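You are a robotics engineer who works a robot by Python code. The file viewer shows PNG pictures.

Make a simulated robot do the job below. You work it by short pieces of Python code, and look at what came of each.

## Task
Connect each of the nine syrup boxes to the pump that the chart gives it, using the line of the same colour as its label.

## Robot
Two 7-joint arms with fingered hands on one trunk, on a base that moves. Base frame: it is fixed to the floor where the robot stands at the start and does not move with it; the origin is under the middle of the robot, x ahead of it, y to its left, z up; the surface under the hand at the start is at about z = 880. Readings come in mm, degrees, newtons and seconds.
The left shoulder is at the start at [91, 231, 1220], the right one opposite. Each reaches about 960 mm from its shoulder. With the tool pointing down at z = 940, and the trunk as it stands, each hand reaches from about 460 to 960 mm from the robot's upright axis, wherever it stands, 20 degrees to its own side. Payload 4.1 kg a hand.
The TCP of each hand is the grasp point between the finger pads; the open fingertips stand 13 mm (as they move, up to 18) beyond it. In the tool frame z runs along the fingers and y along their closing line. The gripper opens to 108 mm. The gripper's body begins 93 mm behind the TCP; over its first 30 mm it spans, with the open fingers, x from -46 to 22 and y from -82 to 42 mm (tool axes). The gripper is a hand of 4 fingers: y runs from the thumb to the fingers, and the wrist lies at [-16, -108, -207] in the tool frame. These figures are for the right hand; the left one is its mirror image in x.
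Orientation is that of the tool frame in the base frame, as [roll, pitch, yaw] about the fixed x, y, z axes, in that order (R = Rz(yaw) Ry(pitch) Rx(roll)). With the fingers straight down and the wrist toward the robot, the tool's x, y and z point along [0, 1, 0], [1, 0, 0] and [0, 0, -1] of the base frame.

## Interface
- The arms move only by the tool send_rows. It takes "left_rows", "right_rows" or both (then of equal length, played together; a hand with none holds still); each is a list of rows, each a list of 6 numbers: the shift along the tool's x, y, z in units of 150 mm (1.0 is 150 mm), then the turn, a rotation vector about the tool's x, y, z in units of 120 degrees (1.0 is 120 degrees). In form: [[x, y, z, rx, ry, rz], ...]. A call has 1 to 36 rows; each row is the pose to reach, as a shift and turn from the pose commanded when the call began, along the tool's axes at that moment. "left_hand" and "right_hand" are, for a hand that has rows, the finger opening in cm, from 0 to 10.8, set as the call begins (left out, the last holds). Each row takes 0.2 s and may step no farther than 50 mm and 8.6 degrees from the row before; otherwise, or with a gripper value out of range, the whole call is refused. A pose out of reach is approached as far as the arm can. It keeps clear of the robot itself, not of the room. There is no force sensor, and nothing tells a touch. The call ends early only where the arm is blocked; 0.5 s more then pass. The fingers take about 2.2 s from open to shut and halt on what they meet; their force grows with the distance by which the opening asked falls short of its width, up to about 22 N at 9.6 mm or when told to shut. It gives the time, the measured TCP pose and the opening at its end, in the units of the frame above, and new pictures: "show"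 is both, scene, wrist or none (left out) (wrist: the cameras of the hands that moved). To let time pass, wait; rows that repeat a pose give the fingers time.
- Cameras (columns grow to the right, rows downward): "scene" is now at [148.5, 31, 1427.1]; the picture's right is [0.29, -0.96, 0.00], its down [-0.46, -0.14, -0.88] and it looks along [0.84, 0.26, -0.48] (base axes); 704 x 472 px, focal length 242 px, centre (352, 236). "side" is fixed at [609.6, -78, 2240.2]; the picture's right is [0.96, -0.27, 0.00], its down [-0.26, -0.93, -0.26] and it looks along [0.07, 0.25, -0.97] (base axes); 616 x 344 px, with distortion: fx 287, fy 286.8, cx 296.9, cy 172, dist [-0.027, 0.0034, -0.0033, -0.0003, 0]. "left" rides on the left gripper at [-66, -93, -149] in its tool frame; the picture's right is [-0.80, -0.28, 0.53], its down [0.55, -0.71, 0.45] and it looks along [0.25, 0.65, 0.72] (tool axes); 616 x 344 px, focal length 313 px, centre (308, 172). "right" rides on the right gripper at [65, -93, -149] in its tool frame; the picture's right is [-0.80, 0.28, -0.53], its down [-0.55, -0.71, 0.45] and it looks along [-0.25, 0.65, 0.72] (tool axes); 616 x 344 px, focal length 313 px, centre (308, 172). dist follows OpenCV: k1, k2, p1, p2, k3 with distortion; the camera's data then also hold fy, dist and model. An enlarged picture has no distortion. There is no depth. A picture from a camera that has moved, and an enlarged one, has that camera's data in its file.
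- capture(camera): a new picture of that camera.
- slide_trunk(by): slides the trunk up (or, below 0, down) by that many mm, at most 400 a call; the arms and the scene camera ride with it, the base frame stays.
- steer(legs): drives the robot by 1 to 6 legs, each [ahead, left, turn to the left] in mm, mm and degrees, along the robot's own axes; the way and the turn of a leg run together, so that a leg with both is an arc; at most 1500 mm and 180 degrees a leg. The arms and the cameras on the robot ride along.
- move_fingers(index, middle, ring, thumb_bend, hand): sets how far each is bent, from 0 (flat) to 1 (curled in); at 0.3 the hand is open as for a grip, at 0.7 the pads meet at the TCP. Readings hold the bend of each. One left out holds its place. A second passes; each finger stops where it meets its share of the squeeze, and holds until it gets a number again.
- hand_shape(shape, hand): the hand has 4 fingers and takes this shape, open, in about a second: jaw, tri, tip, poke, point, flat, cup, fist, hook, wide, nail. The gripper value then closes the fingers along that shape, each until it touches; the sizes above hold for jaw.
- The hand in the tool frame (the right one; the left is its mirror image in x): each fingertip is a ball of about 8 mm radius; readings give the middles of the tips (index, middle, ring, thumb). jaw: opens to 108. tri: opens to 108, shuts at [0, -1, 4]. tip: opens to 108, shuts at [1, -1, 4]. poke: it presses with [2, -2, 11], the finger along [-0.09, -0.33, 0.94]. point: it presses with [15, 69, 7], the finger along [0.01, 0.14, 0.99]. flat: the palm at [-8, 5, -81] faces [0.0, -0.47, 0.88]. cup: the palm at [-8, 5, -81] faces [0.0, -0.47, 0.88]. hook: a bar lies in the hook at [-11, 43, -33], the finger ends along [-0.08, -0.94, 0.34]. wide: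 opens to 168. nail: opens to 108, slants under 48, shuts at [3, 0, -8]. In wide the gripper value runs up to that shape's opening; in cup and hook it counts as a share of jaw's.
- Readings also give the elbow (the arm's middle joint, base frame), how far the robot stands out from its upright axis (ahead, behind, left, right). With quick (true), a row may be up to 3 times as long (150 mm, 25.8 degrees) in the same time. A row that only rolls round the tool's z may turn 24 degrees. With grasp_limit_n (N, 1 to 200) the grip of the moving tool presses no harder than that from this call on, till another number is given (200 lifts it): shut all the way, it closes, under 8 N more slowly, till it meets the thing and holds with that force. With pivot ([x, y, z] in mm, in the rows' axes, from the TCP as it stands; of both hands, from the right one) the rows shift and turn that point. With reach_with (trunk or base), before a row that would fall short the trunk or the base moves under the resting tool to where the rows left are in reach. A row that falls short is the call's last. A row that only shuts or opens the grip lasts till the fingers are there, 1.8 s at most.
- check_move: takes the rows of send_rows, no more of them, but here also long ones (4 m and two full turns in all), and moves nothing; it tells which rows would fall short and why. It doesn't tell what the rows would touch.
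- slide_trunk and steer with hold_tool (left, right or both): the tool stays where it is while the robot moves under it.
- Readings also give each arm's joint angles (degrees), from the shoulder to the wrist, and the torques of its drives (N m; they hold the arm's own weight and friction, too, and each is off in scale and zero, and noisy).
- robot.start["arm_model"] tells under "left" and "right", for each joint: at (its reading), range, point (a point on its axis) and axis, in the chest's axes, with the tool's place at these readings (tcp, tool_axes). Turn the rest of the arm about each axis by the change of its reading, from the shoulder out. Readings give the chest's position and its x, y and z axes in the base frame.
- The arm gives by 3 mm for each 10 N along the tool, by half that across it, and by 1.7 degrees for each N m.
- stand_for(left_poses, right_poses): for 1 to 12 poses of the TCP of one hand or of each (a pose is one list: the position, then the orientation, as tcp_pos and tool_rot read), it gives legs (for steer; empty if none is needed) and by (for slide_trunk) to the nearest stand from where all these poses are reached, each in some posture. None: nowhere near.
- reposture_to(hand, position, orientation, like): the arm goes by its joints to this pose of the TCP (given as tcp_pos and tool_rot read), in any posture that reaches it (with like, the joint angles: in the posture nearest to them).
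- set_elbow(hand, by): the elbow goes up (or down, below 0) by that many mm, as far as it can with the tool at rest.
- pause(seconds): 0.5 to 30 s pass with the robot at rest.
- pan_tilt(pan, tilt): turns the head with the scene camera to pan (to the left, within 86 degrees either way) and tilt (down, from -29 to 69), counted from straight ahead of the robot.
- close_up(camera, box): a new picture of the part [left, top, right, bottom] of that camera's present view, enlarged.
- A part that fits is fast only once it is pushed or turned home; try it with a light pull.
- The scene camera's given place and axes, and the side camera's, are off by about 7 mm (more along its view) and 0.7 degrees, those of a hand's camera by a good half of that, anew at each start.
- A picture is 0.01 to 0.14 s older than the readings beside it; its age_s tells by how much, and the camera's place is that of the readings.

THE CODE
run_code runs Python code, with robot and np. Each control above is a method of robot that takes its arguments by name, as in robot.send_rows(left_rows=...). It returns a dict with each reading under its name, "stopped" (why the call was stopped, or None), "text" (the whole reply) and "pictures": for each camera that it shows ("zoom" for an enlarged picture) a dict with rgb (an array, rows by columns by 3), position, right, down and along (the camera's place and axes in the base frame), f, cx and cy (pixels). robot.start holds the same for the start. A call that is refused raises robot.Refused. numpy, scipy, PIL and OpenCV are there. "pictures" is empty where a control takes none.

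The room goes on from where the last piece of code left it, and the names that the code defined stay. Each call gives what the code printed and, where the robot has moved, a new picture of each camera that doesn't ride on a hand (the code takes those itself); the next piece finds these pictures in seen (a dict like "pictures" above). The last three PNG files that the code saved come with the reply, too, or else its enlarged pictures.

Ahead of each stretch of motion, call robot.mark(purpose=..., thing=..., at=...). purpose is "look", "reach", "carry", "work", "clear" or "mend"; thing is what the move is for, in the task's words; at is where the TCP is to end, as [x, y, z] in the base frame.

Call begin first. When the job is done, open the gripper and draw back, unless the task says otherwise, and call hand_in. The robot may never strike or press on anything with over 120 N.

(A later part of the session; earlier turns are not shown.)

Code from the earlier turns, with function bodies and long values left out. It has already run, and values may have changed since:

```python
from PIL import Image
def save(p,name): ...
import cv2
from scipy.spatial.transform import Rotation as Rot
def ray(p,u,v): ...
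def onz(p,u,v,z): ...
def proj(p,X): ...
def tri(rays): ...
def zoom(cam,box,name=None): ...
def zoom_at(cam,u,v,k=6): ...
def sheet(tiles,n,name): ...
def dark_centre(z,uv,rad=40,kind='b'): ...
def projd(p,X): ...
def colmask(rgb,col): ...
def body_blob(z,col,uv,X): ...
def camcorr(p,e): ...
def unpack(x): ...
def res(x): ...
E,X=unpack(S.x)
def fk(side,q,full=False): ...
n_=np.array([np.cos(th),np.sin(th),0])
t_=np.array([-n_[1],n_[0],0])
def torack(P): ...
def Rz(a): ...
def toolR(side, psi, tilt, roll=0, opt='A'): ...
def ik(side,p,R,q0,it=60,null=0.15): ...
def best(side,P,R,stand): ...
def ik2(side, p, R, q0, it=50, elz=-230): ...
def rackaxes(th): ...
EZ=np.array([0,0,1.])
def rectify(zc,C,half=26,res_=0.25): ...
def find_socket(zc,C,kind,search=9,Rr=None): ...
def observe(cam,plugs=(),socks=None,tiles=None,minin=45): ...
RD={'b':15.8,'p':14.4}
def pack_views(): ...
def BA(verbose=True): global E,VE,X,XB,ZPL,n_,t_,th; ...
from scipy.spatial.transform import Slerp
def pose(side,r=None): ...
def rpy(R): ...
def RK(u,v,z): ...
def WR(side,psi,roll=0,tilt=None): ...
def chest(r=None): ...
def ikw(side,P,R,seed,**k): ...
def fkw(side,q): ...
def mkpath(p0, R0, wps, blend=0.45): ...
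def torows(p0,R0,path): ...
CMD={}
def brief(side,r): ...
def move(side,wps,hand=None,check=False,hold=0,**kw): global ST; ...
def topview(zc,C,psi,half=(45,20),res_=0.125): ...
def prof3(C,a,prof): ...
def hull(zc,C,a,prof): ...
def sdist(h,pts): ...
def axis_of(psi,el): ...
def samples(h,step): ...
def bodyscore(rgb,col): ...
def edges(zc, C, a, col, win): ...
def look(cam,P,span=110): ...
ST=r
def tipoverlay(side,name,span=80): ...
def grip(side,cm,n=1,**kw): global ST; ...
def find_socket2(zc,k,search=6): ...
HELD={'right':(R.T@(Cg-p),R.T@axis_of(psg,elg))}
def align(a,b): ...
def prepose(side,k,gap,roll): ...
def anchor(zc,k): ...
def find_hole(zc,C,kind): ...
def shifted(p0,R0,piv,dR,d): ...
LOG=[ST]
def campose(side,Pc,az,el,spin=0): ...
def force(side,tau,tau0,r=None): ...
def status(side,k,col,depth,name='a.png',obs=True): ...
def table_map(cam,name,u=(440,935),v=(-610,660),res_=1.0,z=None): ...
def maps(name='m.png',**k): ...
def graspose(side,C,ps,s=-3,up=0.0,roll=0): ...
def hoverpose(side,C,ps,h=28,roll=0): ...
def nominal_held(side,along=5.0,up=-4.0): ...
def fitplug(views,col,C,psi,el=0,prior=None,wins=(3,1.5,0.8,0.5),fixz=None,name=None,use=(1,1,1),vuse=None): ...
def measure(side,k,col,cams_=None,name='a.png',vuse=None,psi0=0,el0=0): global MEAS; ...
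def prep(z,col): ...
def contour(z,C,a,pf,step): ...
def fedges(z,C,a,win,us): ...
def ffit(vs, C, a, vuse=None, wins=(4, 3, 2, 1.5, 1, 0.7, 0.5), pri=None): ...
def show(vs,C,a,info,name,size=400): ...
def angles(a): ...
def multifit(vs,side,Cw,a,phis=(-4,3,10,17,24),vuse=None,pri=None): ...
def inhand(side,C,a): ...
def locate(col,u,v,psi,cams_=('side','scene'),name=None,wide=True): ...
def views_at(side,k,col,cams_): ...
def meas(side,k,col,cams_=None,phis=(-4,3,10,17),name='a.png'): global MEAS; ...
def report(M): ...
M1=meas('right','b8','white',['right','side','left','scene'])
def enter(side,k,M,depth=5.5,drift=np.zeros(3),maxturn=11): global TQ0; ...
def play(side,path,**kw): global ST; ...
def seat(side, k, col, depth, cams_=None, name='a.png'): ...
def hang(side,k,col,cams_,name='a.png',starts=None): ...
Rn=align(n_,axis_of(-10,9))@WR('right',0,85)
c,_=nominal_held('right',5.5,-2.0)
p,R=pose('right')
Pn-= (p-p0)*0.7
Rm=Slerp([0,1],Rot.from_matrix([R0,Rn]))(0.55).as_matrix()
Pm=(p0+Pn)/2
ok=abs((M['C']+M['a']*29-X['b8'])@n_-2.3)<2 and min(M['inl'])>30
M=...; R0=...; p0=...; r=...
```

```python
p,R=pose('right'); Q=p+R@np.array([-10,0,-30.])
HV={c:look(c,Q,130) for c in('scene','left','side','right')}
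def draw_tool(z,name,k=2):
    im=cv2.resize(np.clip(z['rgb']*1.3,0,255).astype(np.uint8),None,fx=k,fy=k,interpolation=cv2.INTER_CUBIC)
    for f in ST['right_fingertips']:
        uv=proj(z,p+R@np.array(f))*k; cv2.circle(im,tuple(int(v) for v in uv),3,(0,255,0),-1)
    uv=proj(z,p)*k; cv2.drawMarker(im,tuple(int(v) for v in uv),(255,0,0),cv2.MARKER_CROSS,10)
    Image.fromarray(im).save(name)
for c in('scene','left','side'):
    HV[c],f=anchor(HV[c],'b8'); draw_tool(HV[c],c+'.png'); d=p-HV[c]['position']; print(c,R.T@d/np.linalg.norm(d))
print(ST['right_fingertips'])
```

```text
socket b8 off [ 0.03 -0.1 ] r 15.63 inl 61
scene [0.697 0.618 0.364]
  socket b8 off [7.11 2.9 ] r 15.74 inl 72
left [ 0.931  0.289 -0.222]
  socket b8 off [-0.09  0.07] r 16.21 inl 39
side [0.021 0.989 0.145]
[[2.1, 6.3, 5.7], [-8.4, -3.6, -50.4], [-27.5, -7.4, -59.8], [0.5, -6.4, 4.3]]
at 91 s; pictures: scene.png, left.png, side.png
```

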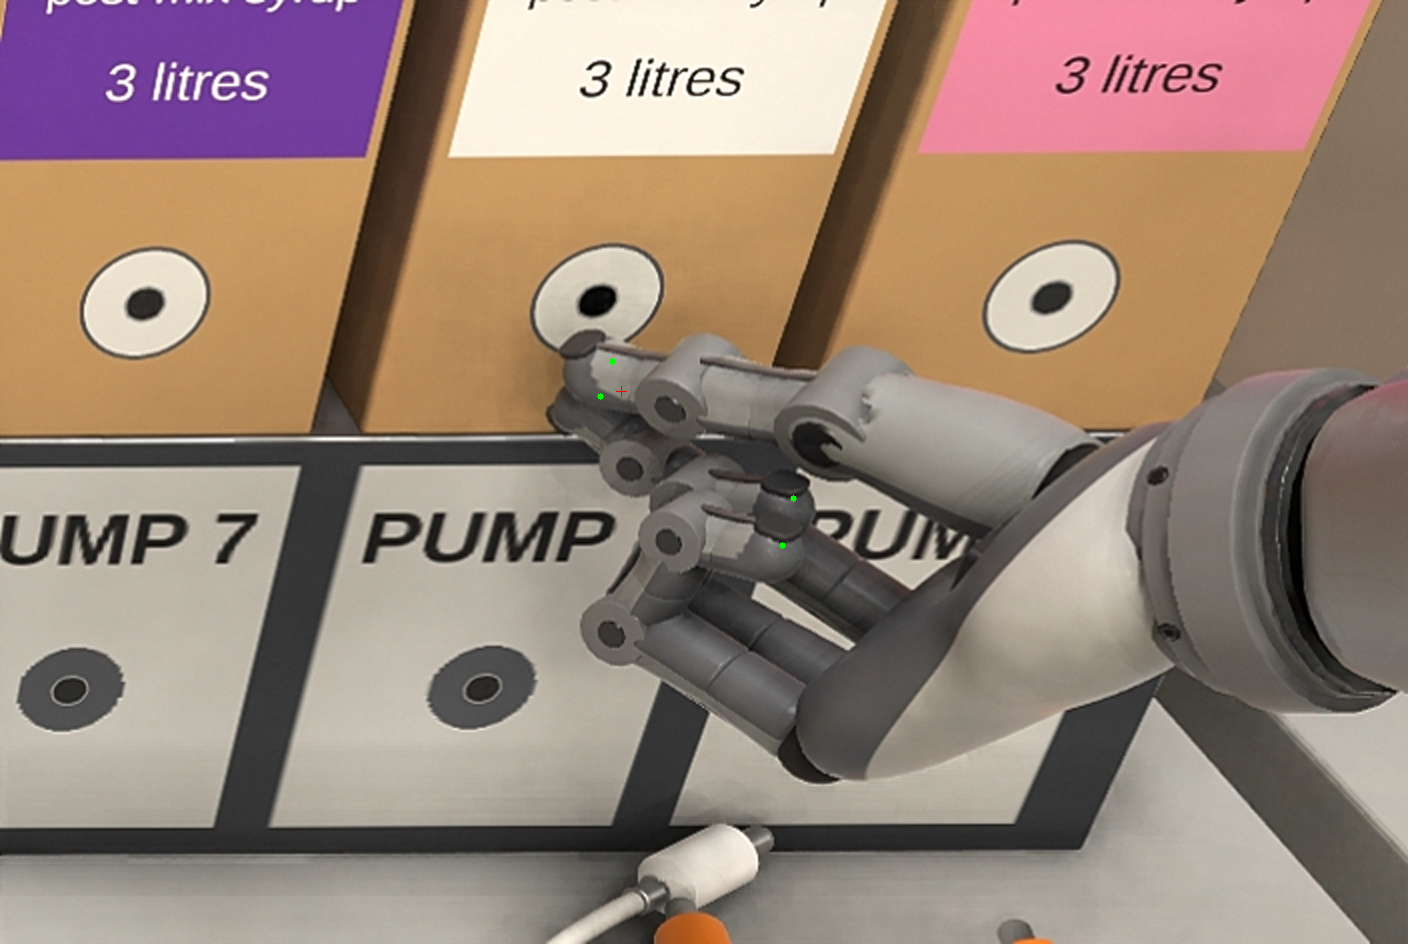

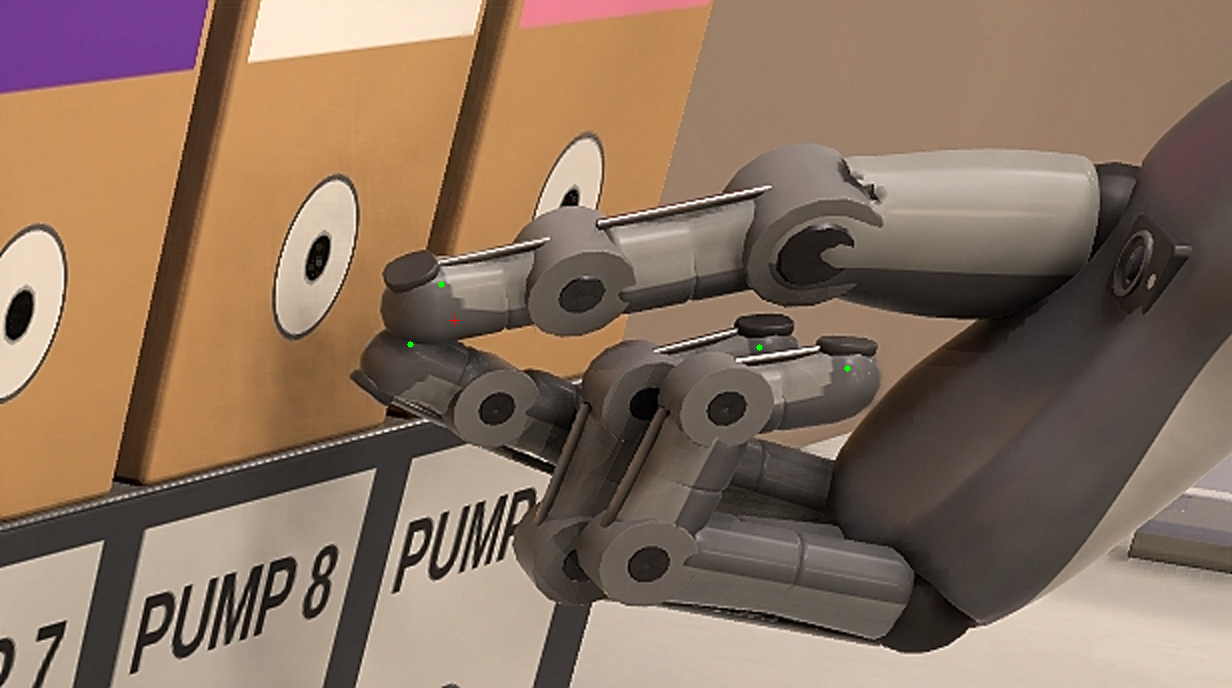

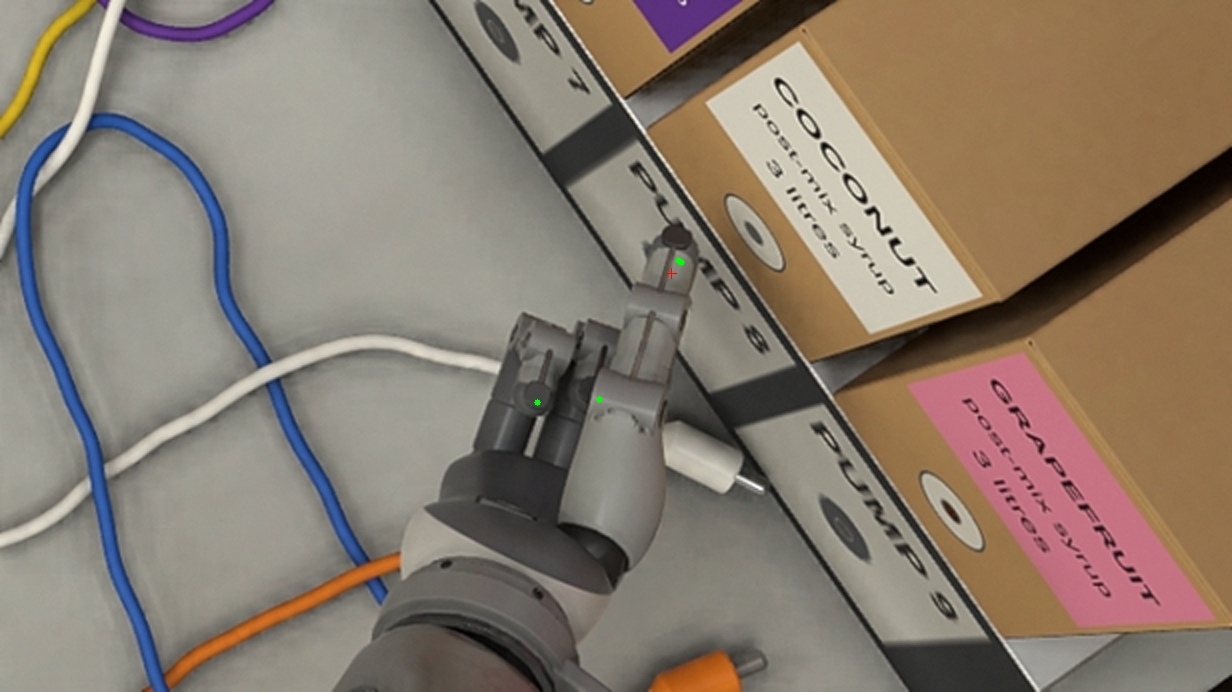

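```python
def crops(M,size=600,span=60,name='a.png',balls=()):
    T=[];TF=[]
    for z in M['vs']:
        sc=z['f']/((M['C']-z['position'])@z['along']); c=proj(z,M['C']); k=size/(span*sc); h=size//2
        im=cv2.warpAffine(z['rgb'],np.array([[k,0,h-k*(c[0]-.5)],[0,k,h-k*(c[1]-.5)]]),(size,size),flags=cv2.INTER_CUBIC)
        im=np.clip(255*(im/255.)**0.65,0,255).astype(np.uint8)
        for B,rad in balls:
            uv=(proj(z,B)-c)*k+h; cv2.circle(im,tuple(int(v) for v in uv),int(rad*z['f']/np.linalg.norm(B-z['position'])*k),(0,255,0),1,cv2.LINE_AA)
        T.append(im); TF.append((z,c,k,h))
    sheet(T,2,name); return TF
TF=crops(M1)
```

```text
at 91 s; pictures: a.png
```

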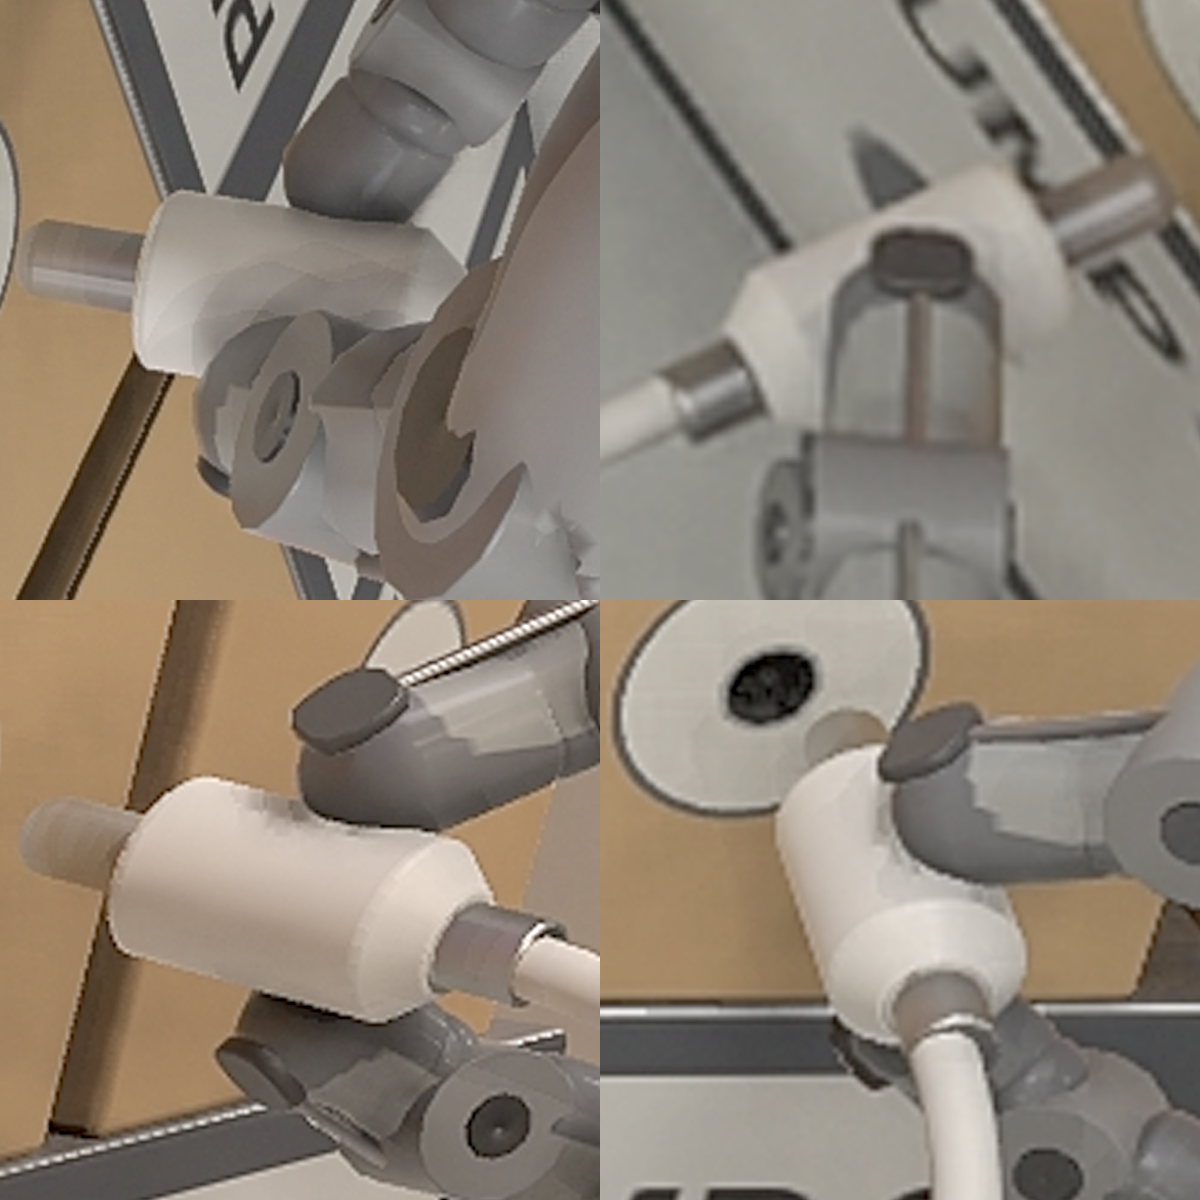

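```python
def tri_crop(TF,pts):
    rs=[ray(z,*((np.array(pt)-h)/k+c)) for (z,c,k,h),pt in zip(TF,pts) if pt is not None]; return tri(rs)
Bt,e1=tri_crop(TF,[(280,395),(315,310),(375,153),(370,203)]); Bi,e2=tri_crop(TF,[(348,175),None,(302,452),None])
r82=[l for l in LOG if abs(l['time_s']-82.1)<0.15][0]; p82,R82=pose('right',r82)
a=M1['a']; yv=R82[:,1]-a*(a@R82[:,1]); yv/=np.linalg.norm(yv); uv_=np.cross(yv,a)
for nm,B,e,f in(('thumb',Bt,e1,3),('index',Bi,e2,0)):
    d=B-M1['C']; print(nm,np.round(e,1),'along,up,y rel plug',np.round([d@a,d@uv_,d@yv],1),'in tool',(R82.T@(B-p82)).round(1),'reading',r82['right_fingertips'][f])
crops(M1,balls=[(Bt,8),(Bi,7)]);
```

```text
thumb [0.9 0.8 1.1 0.4] along,up,y rel plug [ -1.3   3.4 -13.3] in tool [ -0.9 -13.5   5.1] reading [-0.3, -16.2, 2.6]
index [0.9 0.9] along,up,y rel plug [-2.6  2.4 14.6] in tool [-0.6 14.3  6.6] reading [1.5, 9.9, 3.2]
at 91 s; pictures: a.png
```

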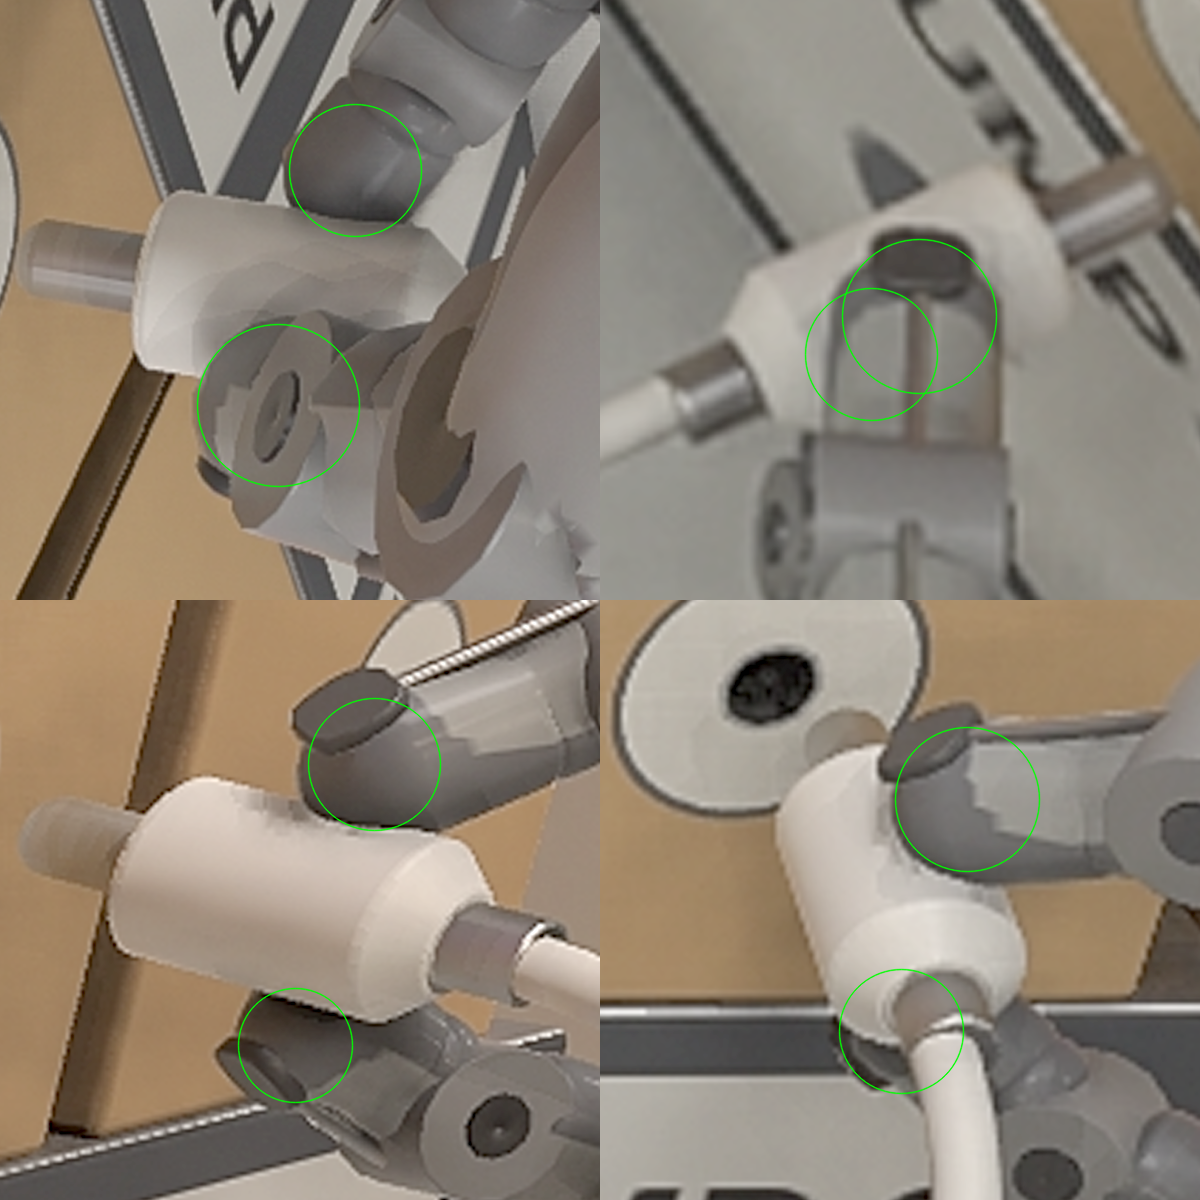

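```python
maps(u=(560,935),v=(-560,-60),res_=0.6)
save(look('left',RK(880,-340,890),160),'b.png')
```

```text
at 91 s; pictures: m.png, b.png
```

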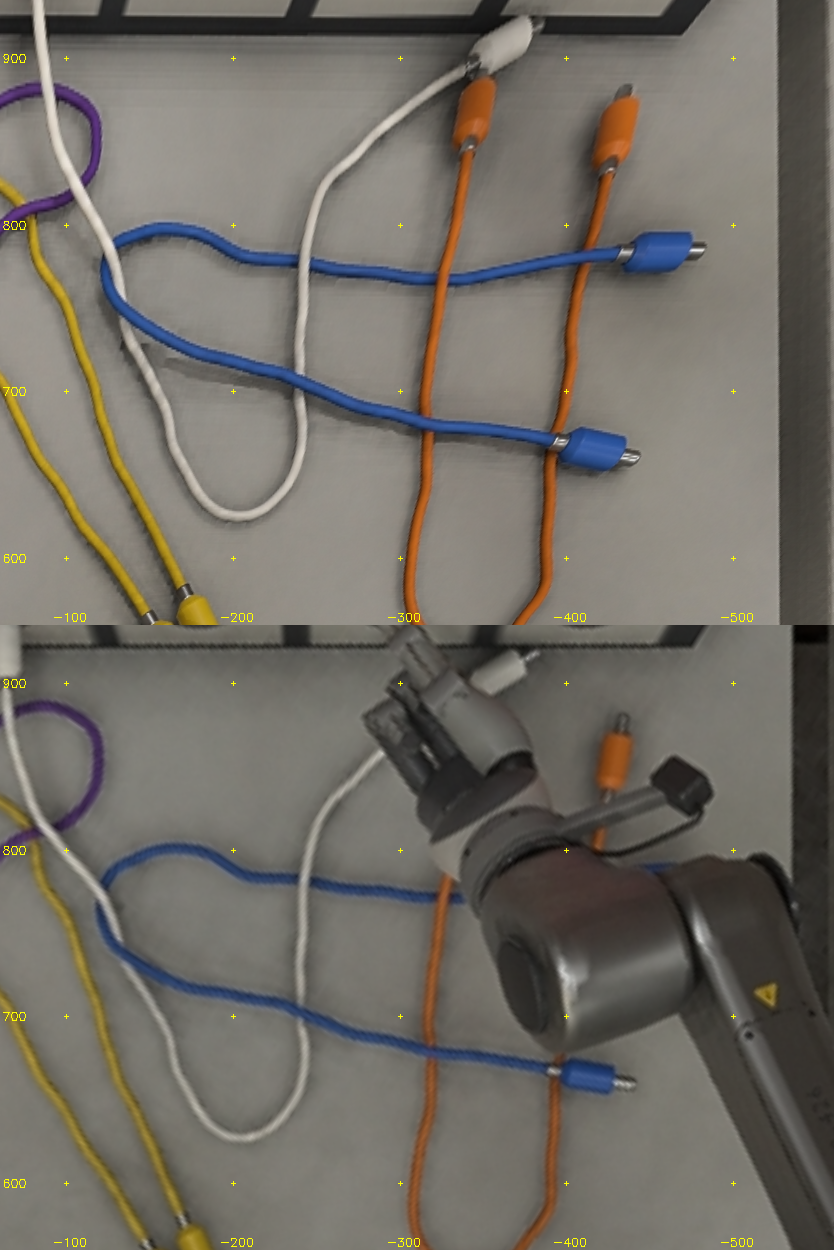

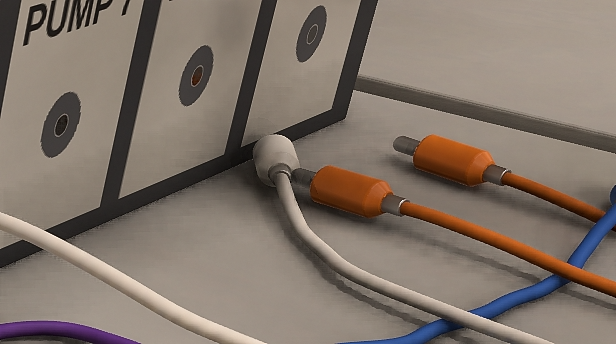

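```python
vl,f=anchor(look('left',RK(880,-310,895),130),'p8'); vsn,f=anchor(look('scene',RK(880,-310,895),130),'p8')
im=cv2.resize(np.clip(vl['rgb']*1.4,0,255).astype(np.uint8),None,fx=2,fy=2); im2=cv2.resize(vsn['rgb'],None,fx=2,fy=2)
for uv_ in((872,-303),(850,-278)):
    px=proj(vsn,RK(*uv_,886.3)); cv2.circle(im2,tuple(int(v*2) for v in px),3,(255,0,0),-1)
    for z in(880,885,890,895):
        Q=onz(vsn,*px,z); cv2.circle(im,tuple(int(v*2) for v in proj(vl,Q)),2,(255,0,0) if z==880 else(0,255,0),-1); print(torack(Q).round(1),end=' ')
Image.fromarray(np.hstack([im[100:688,300:950],im2[200:788,400:1050]])).save('a.png')
```

```text
socket p8 off [6.86 3.81] r 14.29 inl 71
  socket p8 off [-0.06  0.09] r 14.14 inl 70
[ 878.8 -307.   880. ] [ 873.4 -303.8  885. ] [ 867.9 -300.6  890. ] [ 862.5 -297.4  895. ] [ 856.5 -281.7  880. ] [ 851.3 -278.8  885. ] [ 846.1 -275.8  890. ] [ 840.8 -272.8  895. ]
at 91 s; pictures: a.png
```

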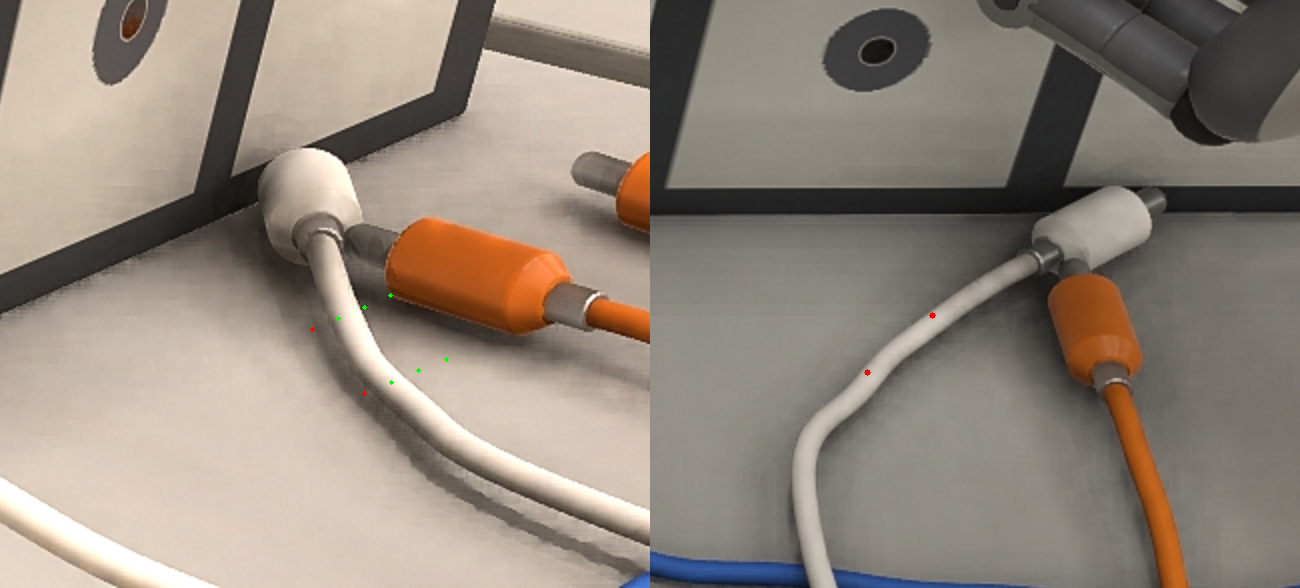

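```python
TILT=39
PINCH={'right':np.array([-0.3,0,5.5]),'left':np.array([0.3,0,5.5])}
def plugframe(side):
    sg=1 if side=='right' else -1; T=np.radians(TILT)
    return np.array([sg*np.cos(T),0,np.sin(T)]),np.array([sg*np.sin(T),0,-np.cos(T)])
def nominal_held(side,s=-3,up=0):
    a,u=plugframe(side); return (PINCH[side]-a*s+u*up,a)
def inhand(side,C,a):
    p,R=pose(side); ct=R.T@(C-p)-PINCH[side]; at=R.T@a; A,U=plugframe(side)
    return 'vs pinch along,up,y %s turned %.1f skew %.1f'%(np.round([ct@A,ct@U,ct[1]],1),np.degrees(np.arctan2(at@U,at@A)),np.degrees(np.arcsin(at[1])))
Cc=RK(868,-297,885); Rg=WR('right',-35,2); G=Cc-Rg@PINCH['right']; G[2]=890.5
p0,R0=CMD['right']; a=axis_of(-35,0)
wps=[(G+EZ*105-n_*10,WR('right',-20,45),35),(G+EZ*30-a*8,Rg,30),(G+EZ*8,Rg,12)]
move('right',wps,check=True)
robot.mark(purpose='mend',thing='fallen white plug: draw it away from the rack by its line',at=G.round().tolist())
r=move('right',wps,hand=2.4); TQ0=r['right_joint torques']
r=play('right',[(G+EZ*3,Rg),(G,Rg)])
save(look('right',Cc,130),'a.png'); save(look('left',Cc,130),'b.png')
```

```text
15 every row is in reach
right fingertips at the last pose, as now bent (base frame): [[916.0, -40.0, 895.0], [877.0, -18.0, 933.0], [860.0, -9.0, 928.0], [918.0, -29.0, 896.0]]
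right t 94.6 rack [ 864.9 -293.1  898.9] open 22.2 q [85, 41, -99, 68, -117, 98, 4] elbow [ 591. -328. 1218.] stopped None
   meas-cmd [-0.4  2.2  0.4] [0.08 0.15 0.05]
right t 95.3 rack [ 865.2 -294.6  892.8] open 22.4 q [85, 41, -99, 67, -117, 98, 4] elbow [ 594. -328. 1212.] stopped None
   meas-cmd [-0.1  0.7  2.3] [ 0.04  0.06 -0.05]
   tips [[0.1, 19.3, 3.9], [-0.2, -20.8, 2.7]] force [ 0.   0.1 -7. ]
at 95 s; pictures: scene, side, a.png, b.png
```

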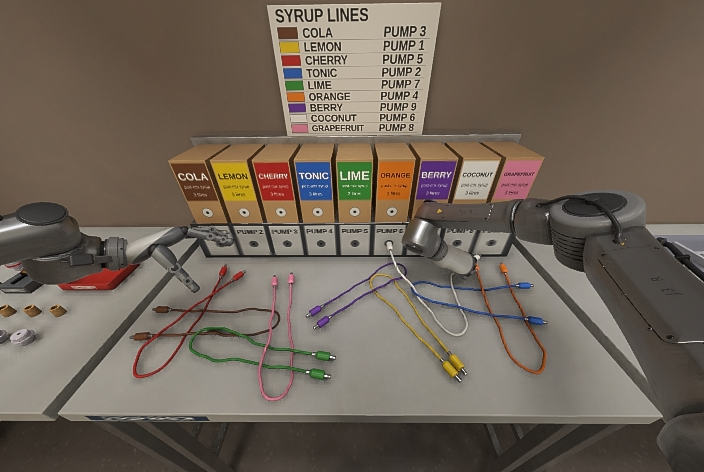

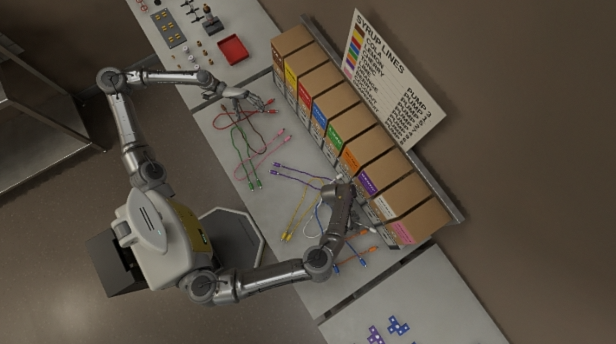

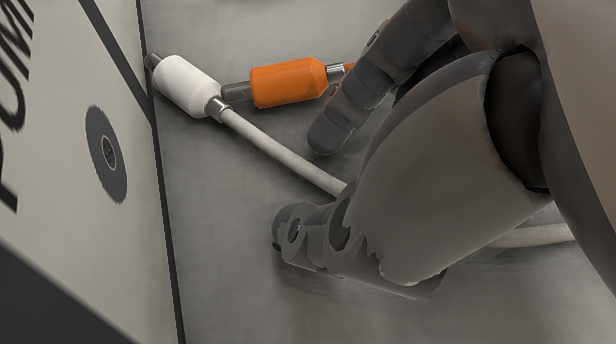

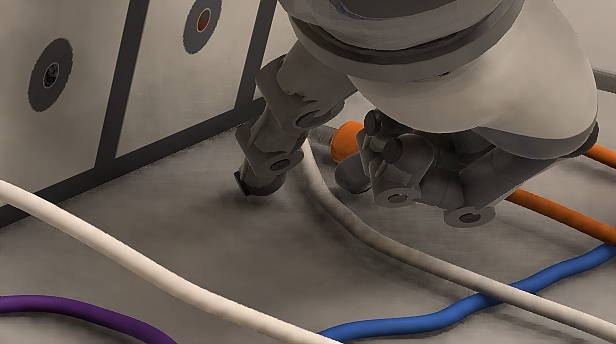

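```python
p,R=pose('right'); Q=p+R@PINCH['right']
vs=[]
for c in('right','side','left','scene'):
    z,f=anchor(look(c,Q+n_*10-t_*15,125),'p8'); vs.append(prep(z,'orange'))
Co,ao,inl,info=ffit([vs[0],vs[1]],RK(864,-345,888),axis_of(-11,0),pri=[(EZ,None,0.03)]); print(torack(Co),angles(ao),inl)
F=np.array(ST['right_fingertips'])
balls=[(p+R@(F[3]+[0,0,2.5]),8.3),(p+R@(F[0]+[0,-1.5,2.5]),7.3)]
TF=crops(dict(vs=vs,C=Q),span=80,balls=balls); print([torack(b[0]) for b in balls])
```

```text
socket p8 off [0.61 3.  ] r 14.39 inl 72
  socket p8 off [ 0.02 -0.66] r 14.15 inl 47
  socket p8 off [3.86 3.25] r 14.24 inl 70
  socket p8 off [-0.02  0.09] r 14.14 inl 72
[ 863.781 -344.67   886.104] (np.float64(-9.027955054072299), np.float64(0.0479034746865106)) [102, 44]
[array([ 879.765, -279.222,  889.366]), array([ 858.435, -311.348,  887.259])]
at 95 s; pictures: a.png
```

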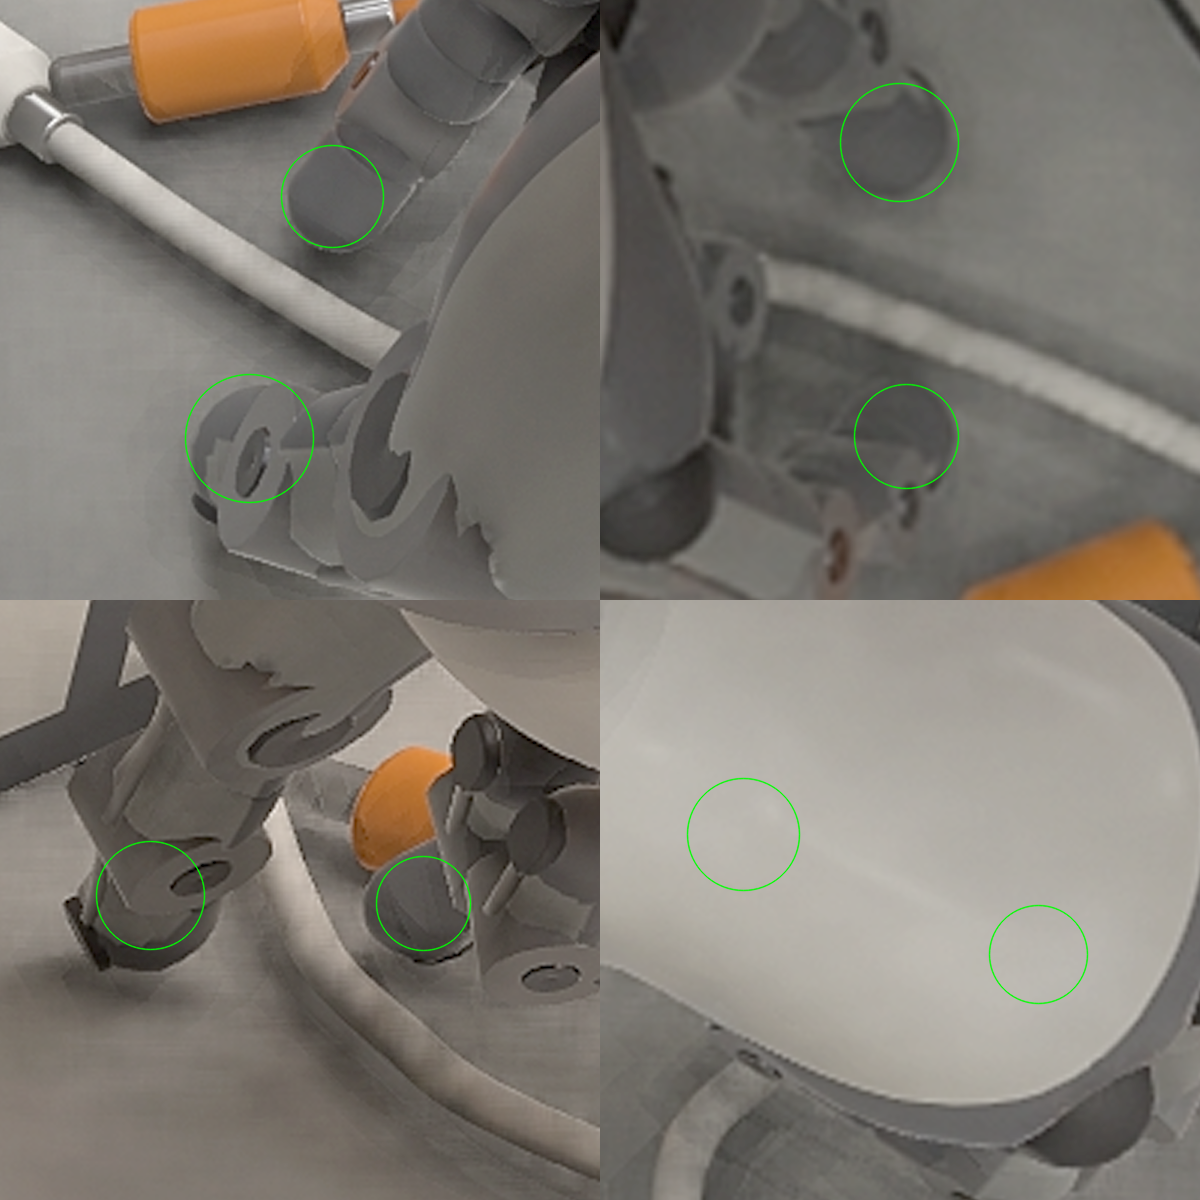

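```python
r=grip('right',0.0,grasp_limit_n=8)
p0,R0=CMD['right']
P2=RK(806,-262,897); R2=WR('right',8,0)
r=move('right',[(p0+RK(-22,22,7),WR('right',-22,0),12),(P2+EZ*2,R2,14)]); print(r['right_fingertips'][::3])
save(robot.capture(camera='right')['pictures']['right'],'a.png')
```

```text
right t 96.0 rack [ 865.1 -294.6  892.6] open 8.0 q [85, 41, -99, 67, -117, 98, 4] elbow [ 594. -328. 1212.] stopped None
   meas-cmd [-0.2  0.6  2.1] [ 0.04  0.06 -0.05]
   tips [1.6, 13.0, 4.9] [0.0, -13.2, 3.8]
right t 98.2 rack [ 805.7 -260.5  897.4] open 0.0 q [90, 56, -107, 106, -137, 82, -1] elbow [ 544. -409. 1270.] stopped None
   meas-cmd [-0.3  1.5 -1.6] [ 0.04 -0.09 -0.18]
[[2.4, 2.5, 4.2], [0.8, -7.6, 3.7]]
at 98 s; pictures: scene, side, a.png
```

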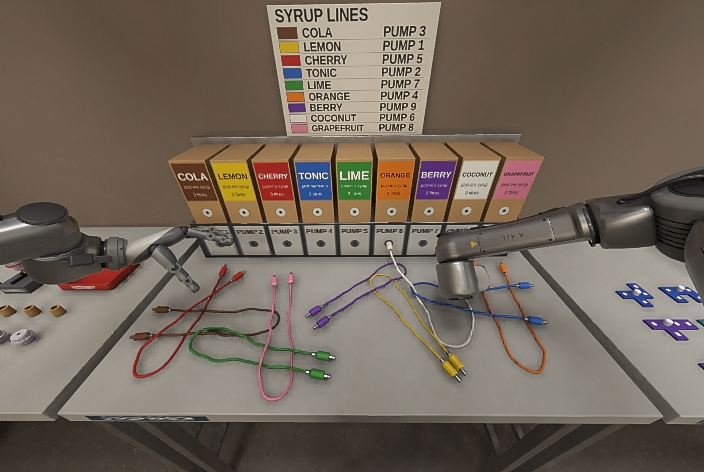

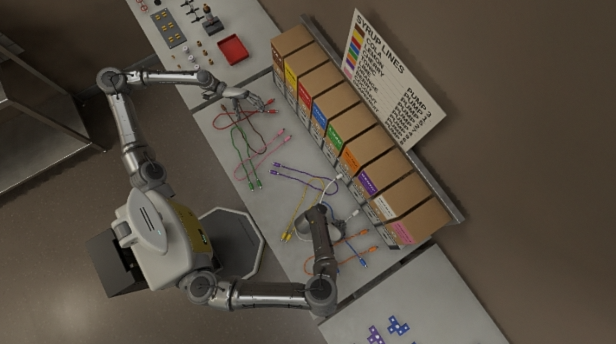

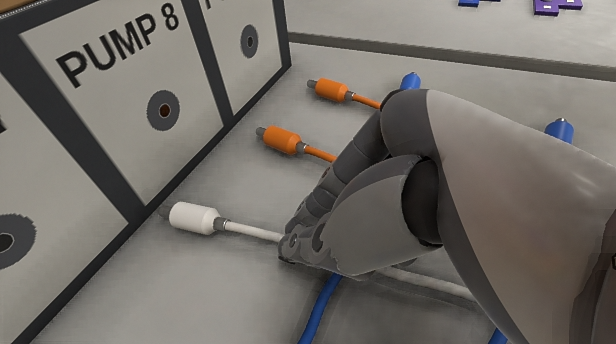

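```python
ZPL=887.0
r=grip('right',3.0,grasp_limit_n=200)
pc=camcorr(robot.capture(camera='right')['pictures']['right'],E['right']); save(pc,'b.png')
Q=torack(onz(pc,190,217,ZPL)); print(Q)
C,ps=locate('white',Q[0],Q[1],8,cams_=('right','side'),name='a.png')
```

```text
right t 100.2 rack [ 805.  -261.5  898.2] open 30.7 q [90, 57, -107, 106, -137, 82, -1] elbow [ 547. -411. 1267.] stopped None
   meas-cmd [-1.   0.5 -0.8] [ 0.14  0.06 -0.16]
   tips [-0.3, 23.5, 4.5] [-1.2, -22.9, 3.3]
[ 886.166 -250.189  887.   ]
white [ 893.4 -256.4  886.9] 7.2 inliers [128, 68]
at 100 s; pictures: scene, side, b.png, a.png
```

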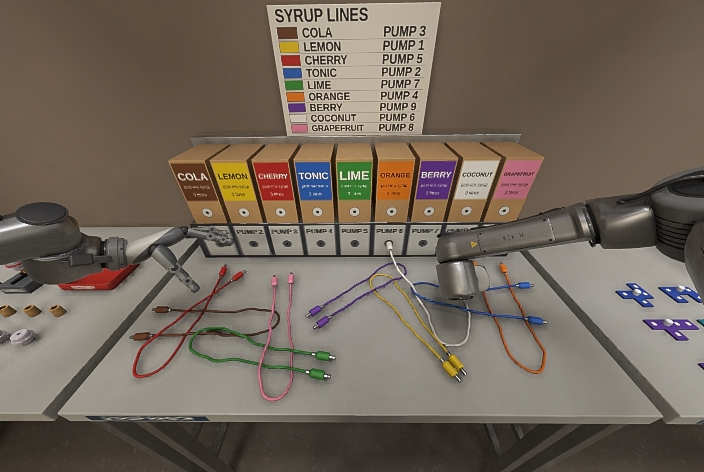

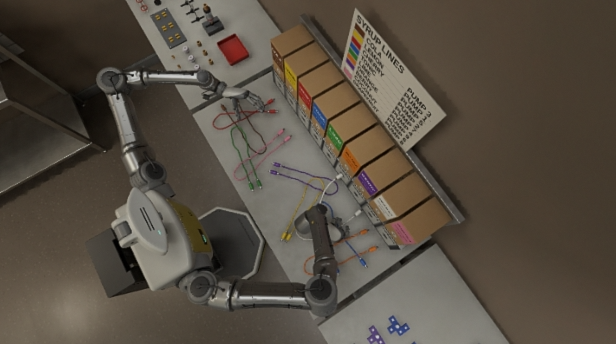

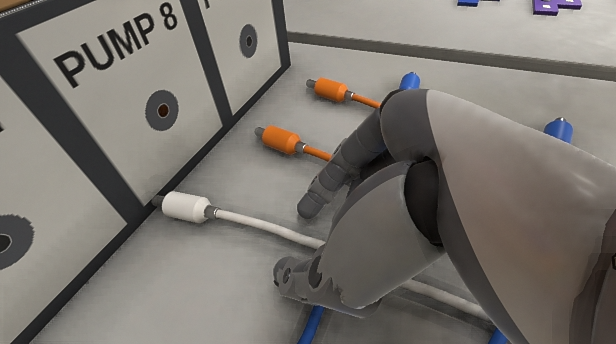

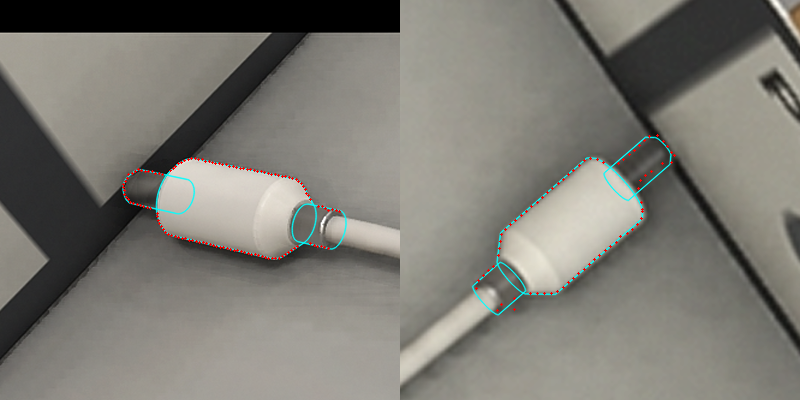

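```python
ZG=890.0
def graspose(side,C,ps,s=-3,roll=2):
    R=WR(side,ps,roll); G=C+axis_of(ps,0)*s-R@PINCH[side]; G[2]=ZG+(C[2]-ZPL); return G,R
def turned(side,held,turn,skew):
    c,a=held; A,U=plugframe(side); t,s=np.radians([turn,skew])
    a2=(A*np.cos(t)+U*np.sin(t))*np.cos(s)+np.array([0,1.,0])*np.sin(s)
    return PINCH[side]+align(a,a2)@(c-PINCH[side]),a2
def enter(side,k,M,depth=9,maxturn=13,**kw):
    global TQ0
    TQ0=ST[side+'_joint torques']
    p0,R0=CMD[side]; C,a=M['C'],M['a']; tip=C+a*29
    A,U=plugframe(side); at=pose(side)[1].T@a; tn=np.degrees(np.arctan2(at@U,at@A))
    if tn>maxturn: a=Rot.from_rotvec(R0@np.cross(U,A)*np.radians(tn-maxturn)).apply(a)
    V=Rot.from_matrix(align(a,n_)).as_rotvec(); ang=np.degrees(np.linalg.norm(V))
    gap=(X[k]-tip)@n_; g1=min(gap,3.5); n1=max(1,int(np.ceil(ang/8)),int(np.ceil(np.linalg.norm(X[k]-n_*g1-tip)/9)))
    path=[shifted(p0,R0,tip,Rot.from_rotvec(V*f).as_matrix(),(X[k]-n_*g1-tip)*f) for f in np.linspace(0,1,n1+1)[1:]]
    Pa,Ra=path[-1]; path+=[(Pa+n_*d,Ra) for d in(g1*0.6,g1+2.0,g1+(2+depth)/2,g1+depth)]
    return play(side,path,**kw)
def good(M,lim=9):
    e=torack(M['C']+M['a']*29-X[M['k']]); return len(M['inl'])>=2 and sum(M['inl'])>150 and sorted(M['inl'])[-2]>45 and np.hypot(e[1],e[2])<lim and -22<e[0]<-2
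G,Rg=graspose('right',C,ps); p0,R0=CMD['right']; a=axis_of(ps,0)
robot.mark(purpose='reach',thing='second white plug (coconut)',at=G.round().tolist())
r=move('right',[(G-a*45+EZ*24,Rg,25),(G+EZ*14-a*2,Rg,18),(G,Rg,7)])
r=grip('right',0.0,grasp_limit_n=15); LOG.append(r)
vs=[prep(look(cam,C,80),'white') for cam in('right','side')]
Cg,ag,inl,info=ffit(vs,C,a); print(torack(Cg),inl,inhand('right',Cg,ag)); GV=(vs,Cg,ag,info)
if r['right_opening']>8 and inl[0]>50:
    HELD['right']=turned('right',nominal_held('right'),5,-3)
    Pi,Ri=prepose('right','b8',11,80); p0,R0=CMD['right']
    robot.mark(purpose='carry',thing='second white plug to the coconut box',at=(Pi+n_*25).round().tolist())
    r=move('right',[(p0+EZ*48-n_*14,WR('right',6,25),28),(np.r_[(p0*0.3+Pi*0.7)[:2],p0[2]+110]-n_*8,WR('right',5,60),35),(Pi,Ri,30)]); LOG.append(r); print(r['right_fingertips'][::3])
    M1=meas('right','b8','white',['right','side','left','scene'],phis=(-5,0,6,12))
    if good(M1):
        robot.mark(purpose='work',thing='push the white plug into the coconut box',at=(Pi+n_*25).round().tolist())
        r=enter('right','b8',M1)
        M3=hang('right','b8','white',['side','left','scene'],starts=[(ps_,0,d) for d in(3,6,9) for ps_ in(0,-8)],name='b.png')
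    report(M1)
```

```text
right t 102.1 rack [ 886.1 -257.4  892.5] open 31.4 q [88, 51, -105, 88, -134, 73, -10] elbow [ 566. -379. 1252.] stopped None
   meas-cmd [-1.2 -0.   2.6] [-0.33 -0.17  0.2 ]
right t 102.8 rack [ 888.3 -257.8  893.2] open 19.2 q [88, 51, -105, 88, -134, 73, -10] elbow [ 566. -379. 1252.] stopped None
   meas-cmd [ 1.  -0.4  3.3] [-0.43 -0.32 -0.02]
   tips [0.8, 19.3, 4.4] [0.1, -16.6, 2.8]
[ 894.039 -257.163  885.473] [109, 63] vs pinch along,up,y [ 2.5 -3.3  0.3] turned 0.2 skew -1.0
right t 105.9 rack [ 877.4 -298.  1059.9] open 12.4 q [67, 78, -75, 76, -46, 49, -63] elbow [ 428. -525. 1228.] stopped None
   meas-cmd [-0.9 -0.3  1.2] [ 0.13 -0.16 -0.09]
[[1.2, 13.9, 4.7], [0.2, -15.1, 3.2]]
right t 107.6 rack [ 897.9 -299.5 1061.8] open 7.2 q [68, 73, -75, 66, -44, 57, -69] elbow [ 458. -509. 1220.] stopped None
   meas-cmd [-0.8  0.   1.4] [-0.03 -0.02  0.06]
   tips [[1.8, 6.2, 3.2], [0.7, -6.6, 0.9]] force [-0.9  0.   0. ]
['side[-0.2 -0.1]/42', 'left[2.6 2.1]/72', 'scene[ 0.3 -0.1]/58']
tip-socket [ 5.9 -0.8 -3.5] yaw,pitch [-0.4 -6.1] inl [19, 50, 37] vs pinch along,up,y [ 1.3 -1.5  3.2] turned 8.4 skew 2.5
['right[-0.5 -1.9]/72', 'side[ 0.  -0.1]/40', 'left[1.7 2.2]/72', 'scene[ 0.  -0.1]/60']
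tip-socket [-10.9  -0.6  -1. ] yaw,pitch [-3.9  1.3] inl [94, 65, 136, 69] vs pinch along,up,y [ 4.3 -1.8  2.4] turned 9.0 skew -3.4
at 108 s; pictures: scene, side, b.png, a.png
```

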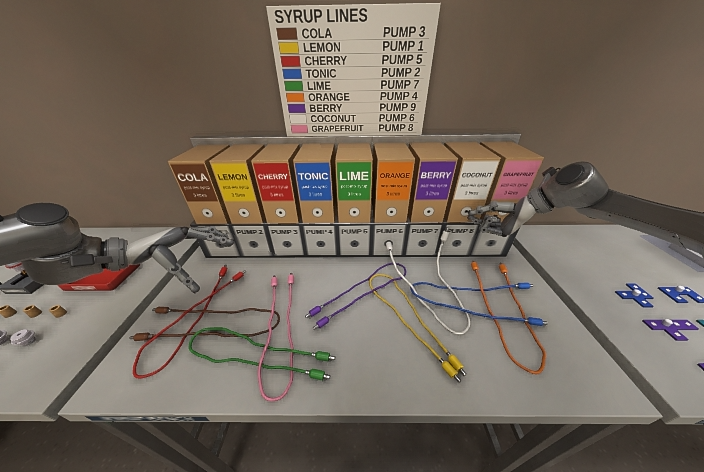

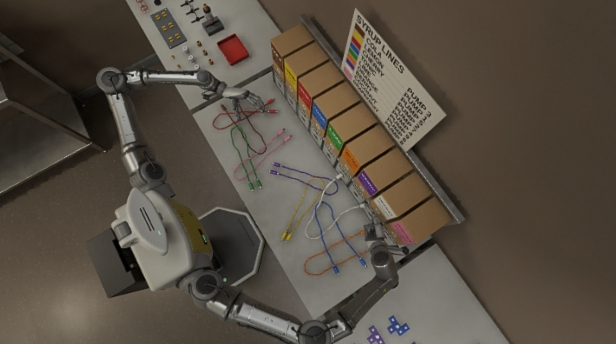

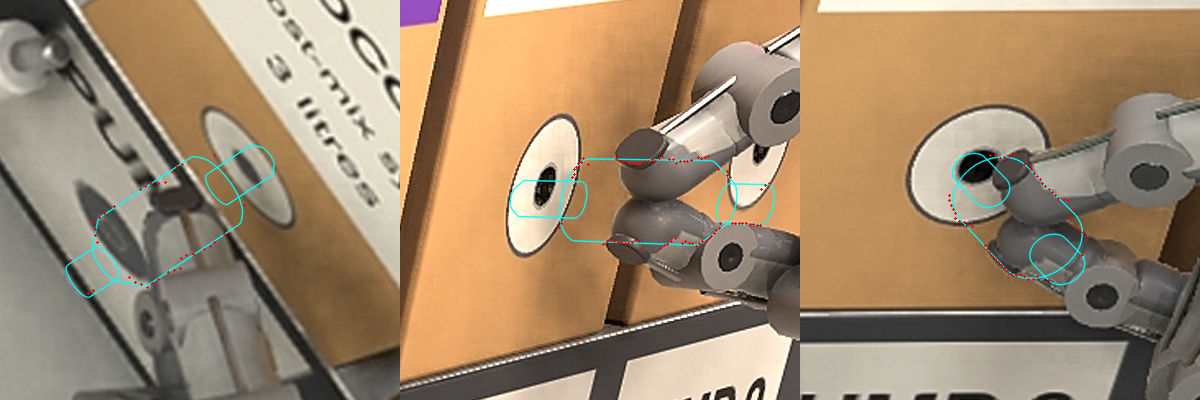

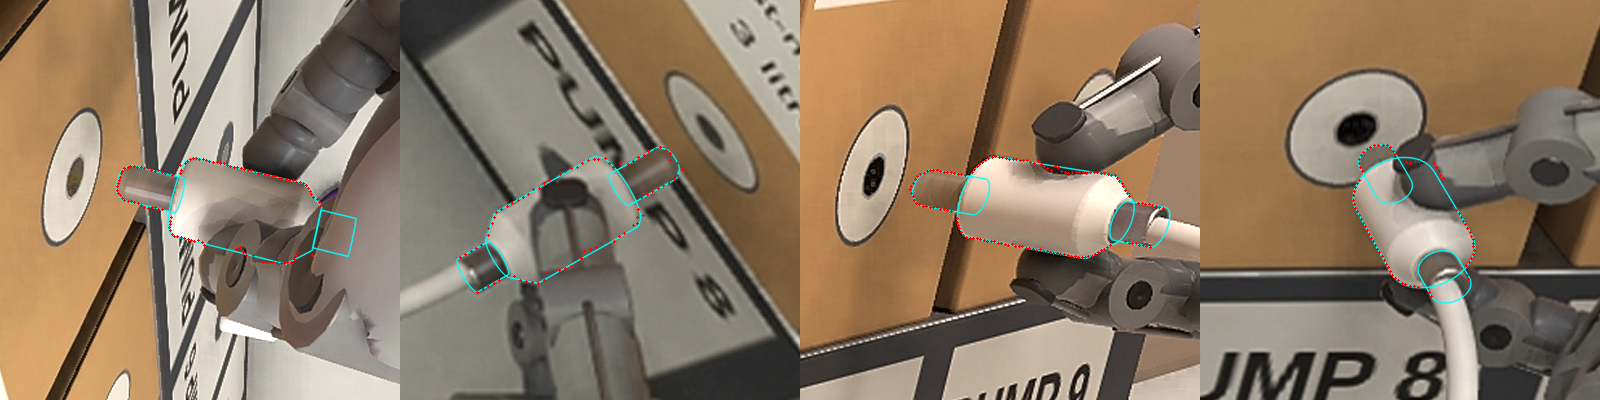

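```python
r=robot.pause(seconds=0.5); ST=r
maps(u=(560,935),v=(-560,-60),res_=0.6)
save(look('left',RK(880,-260,890),200),'b.png')
```

```text
at 108 s; pictures: scene, side, m.png, b.png
```

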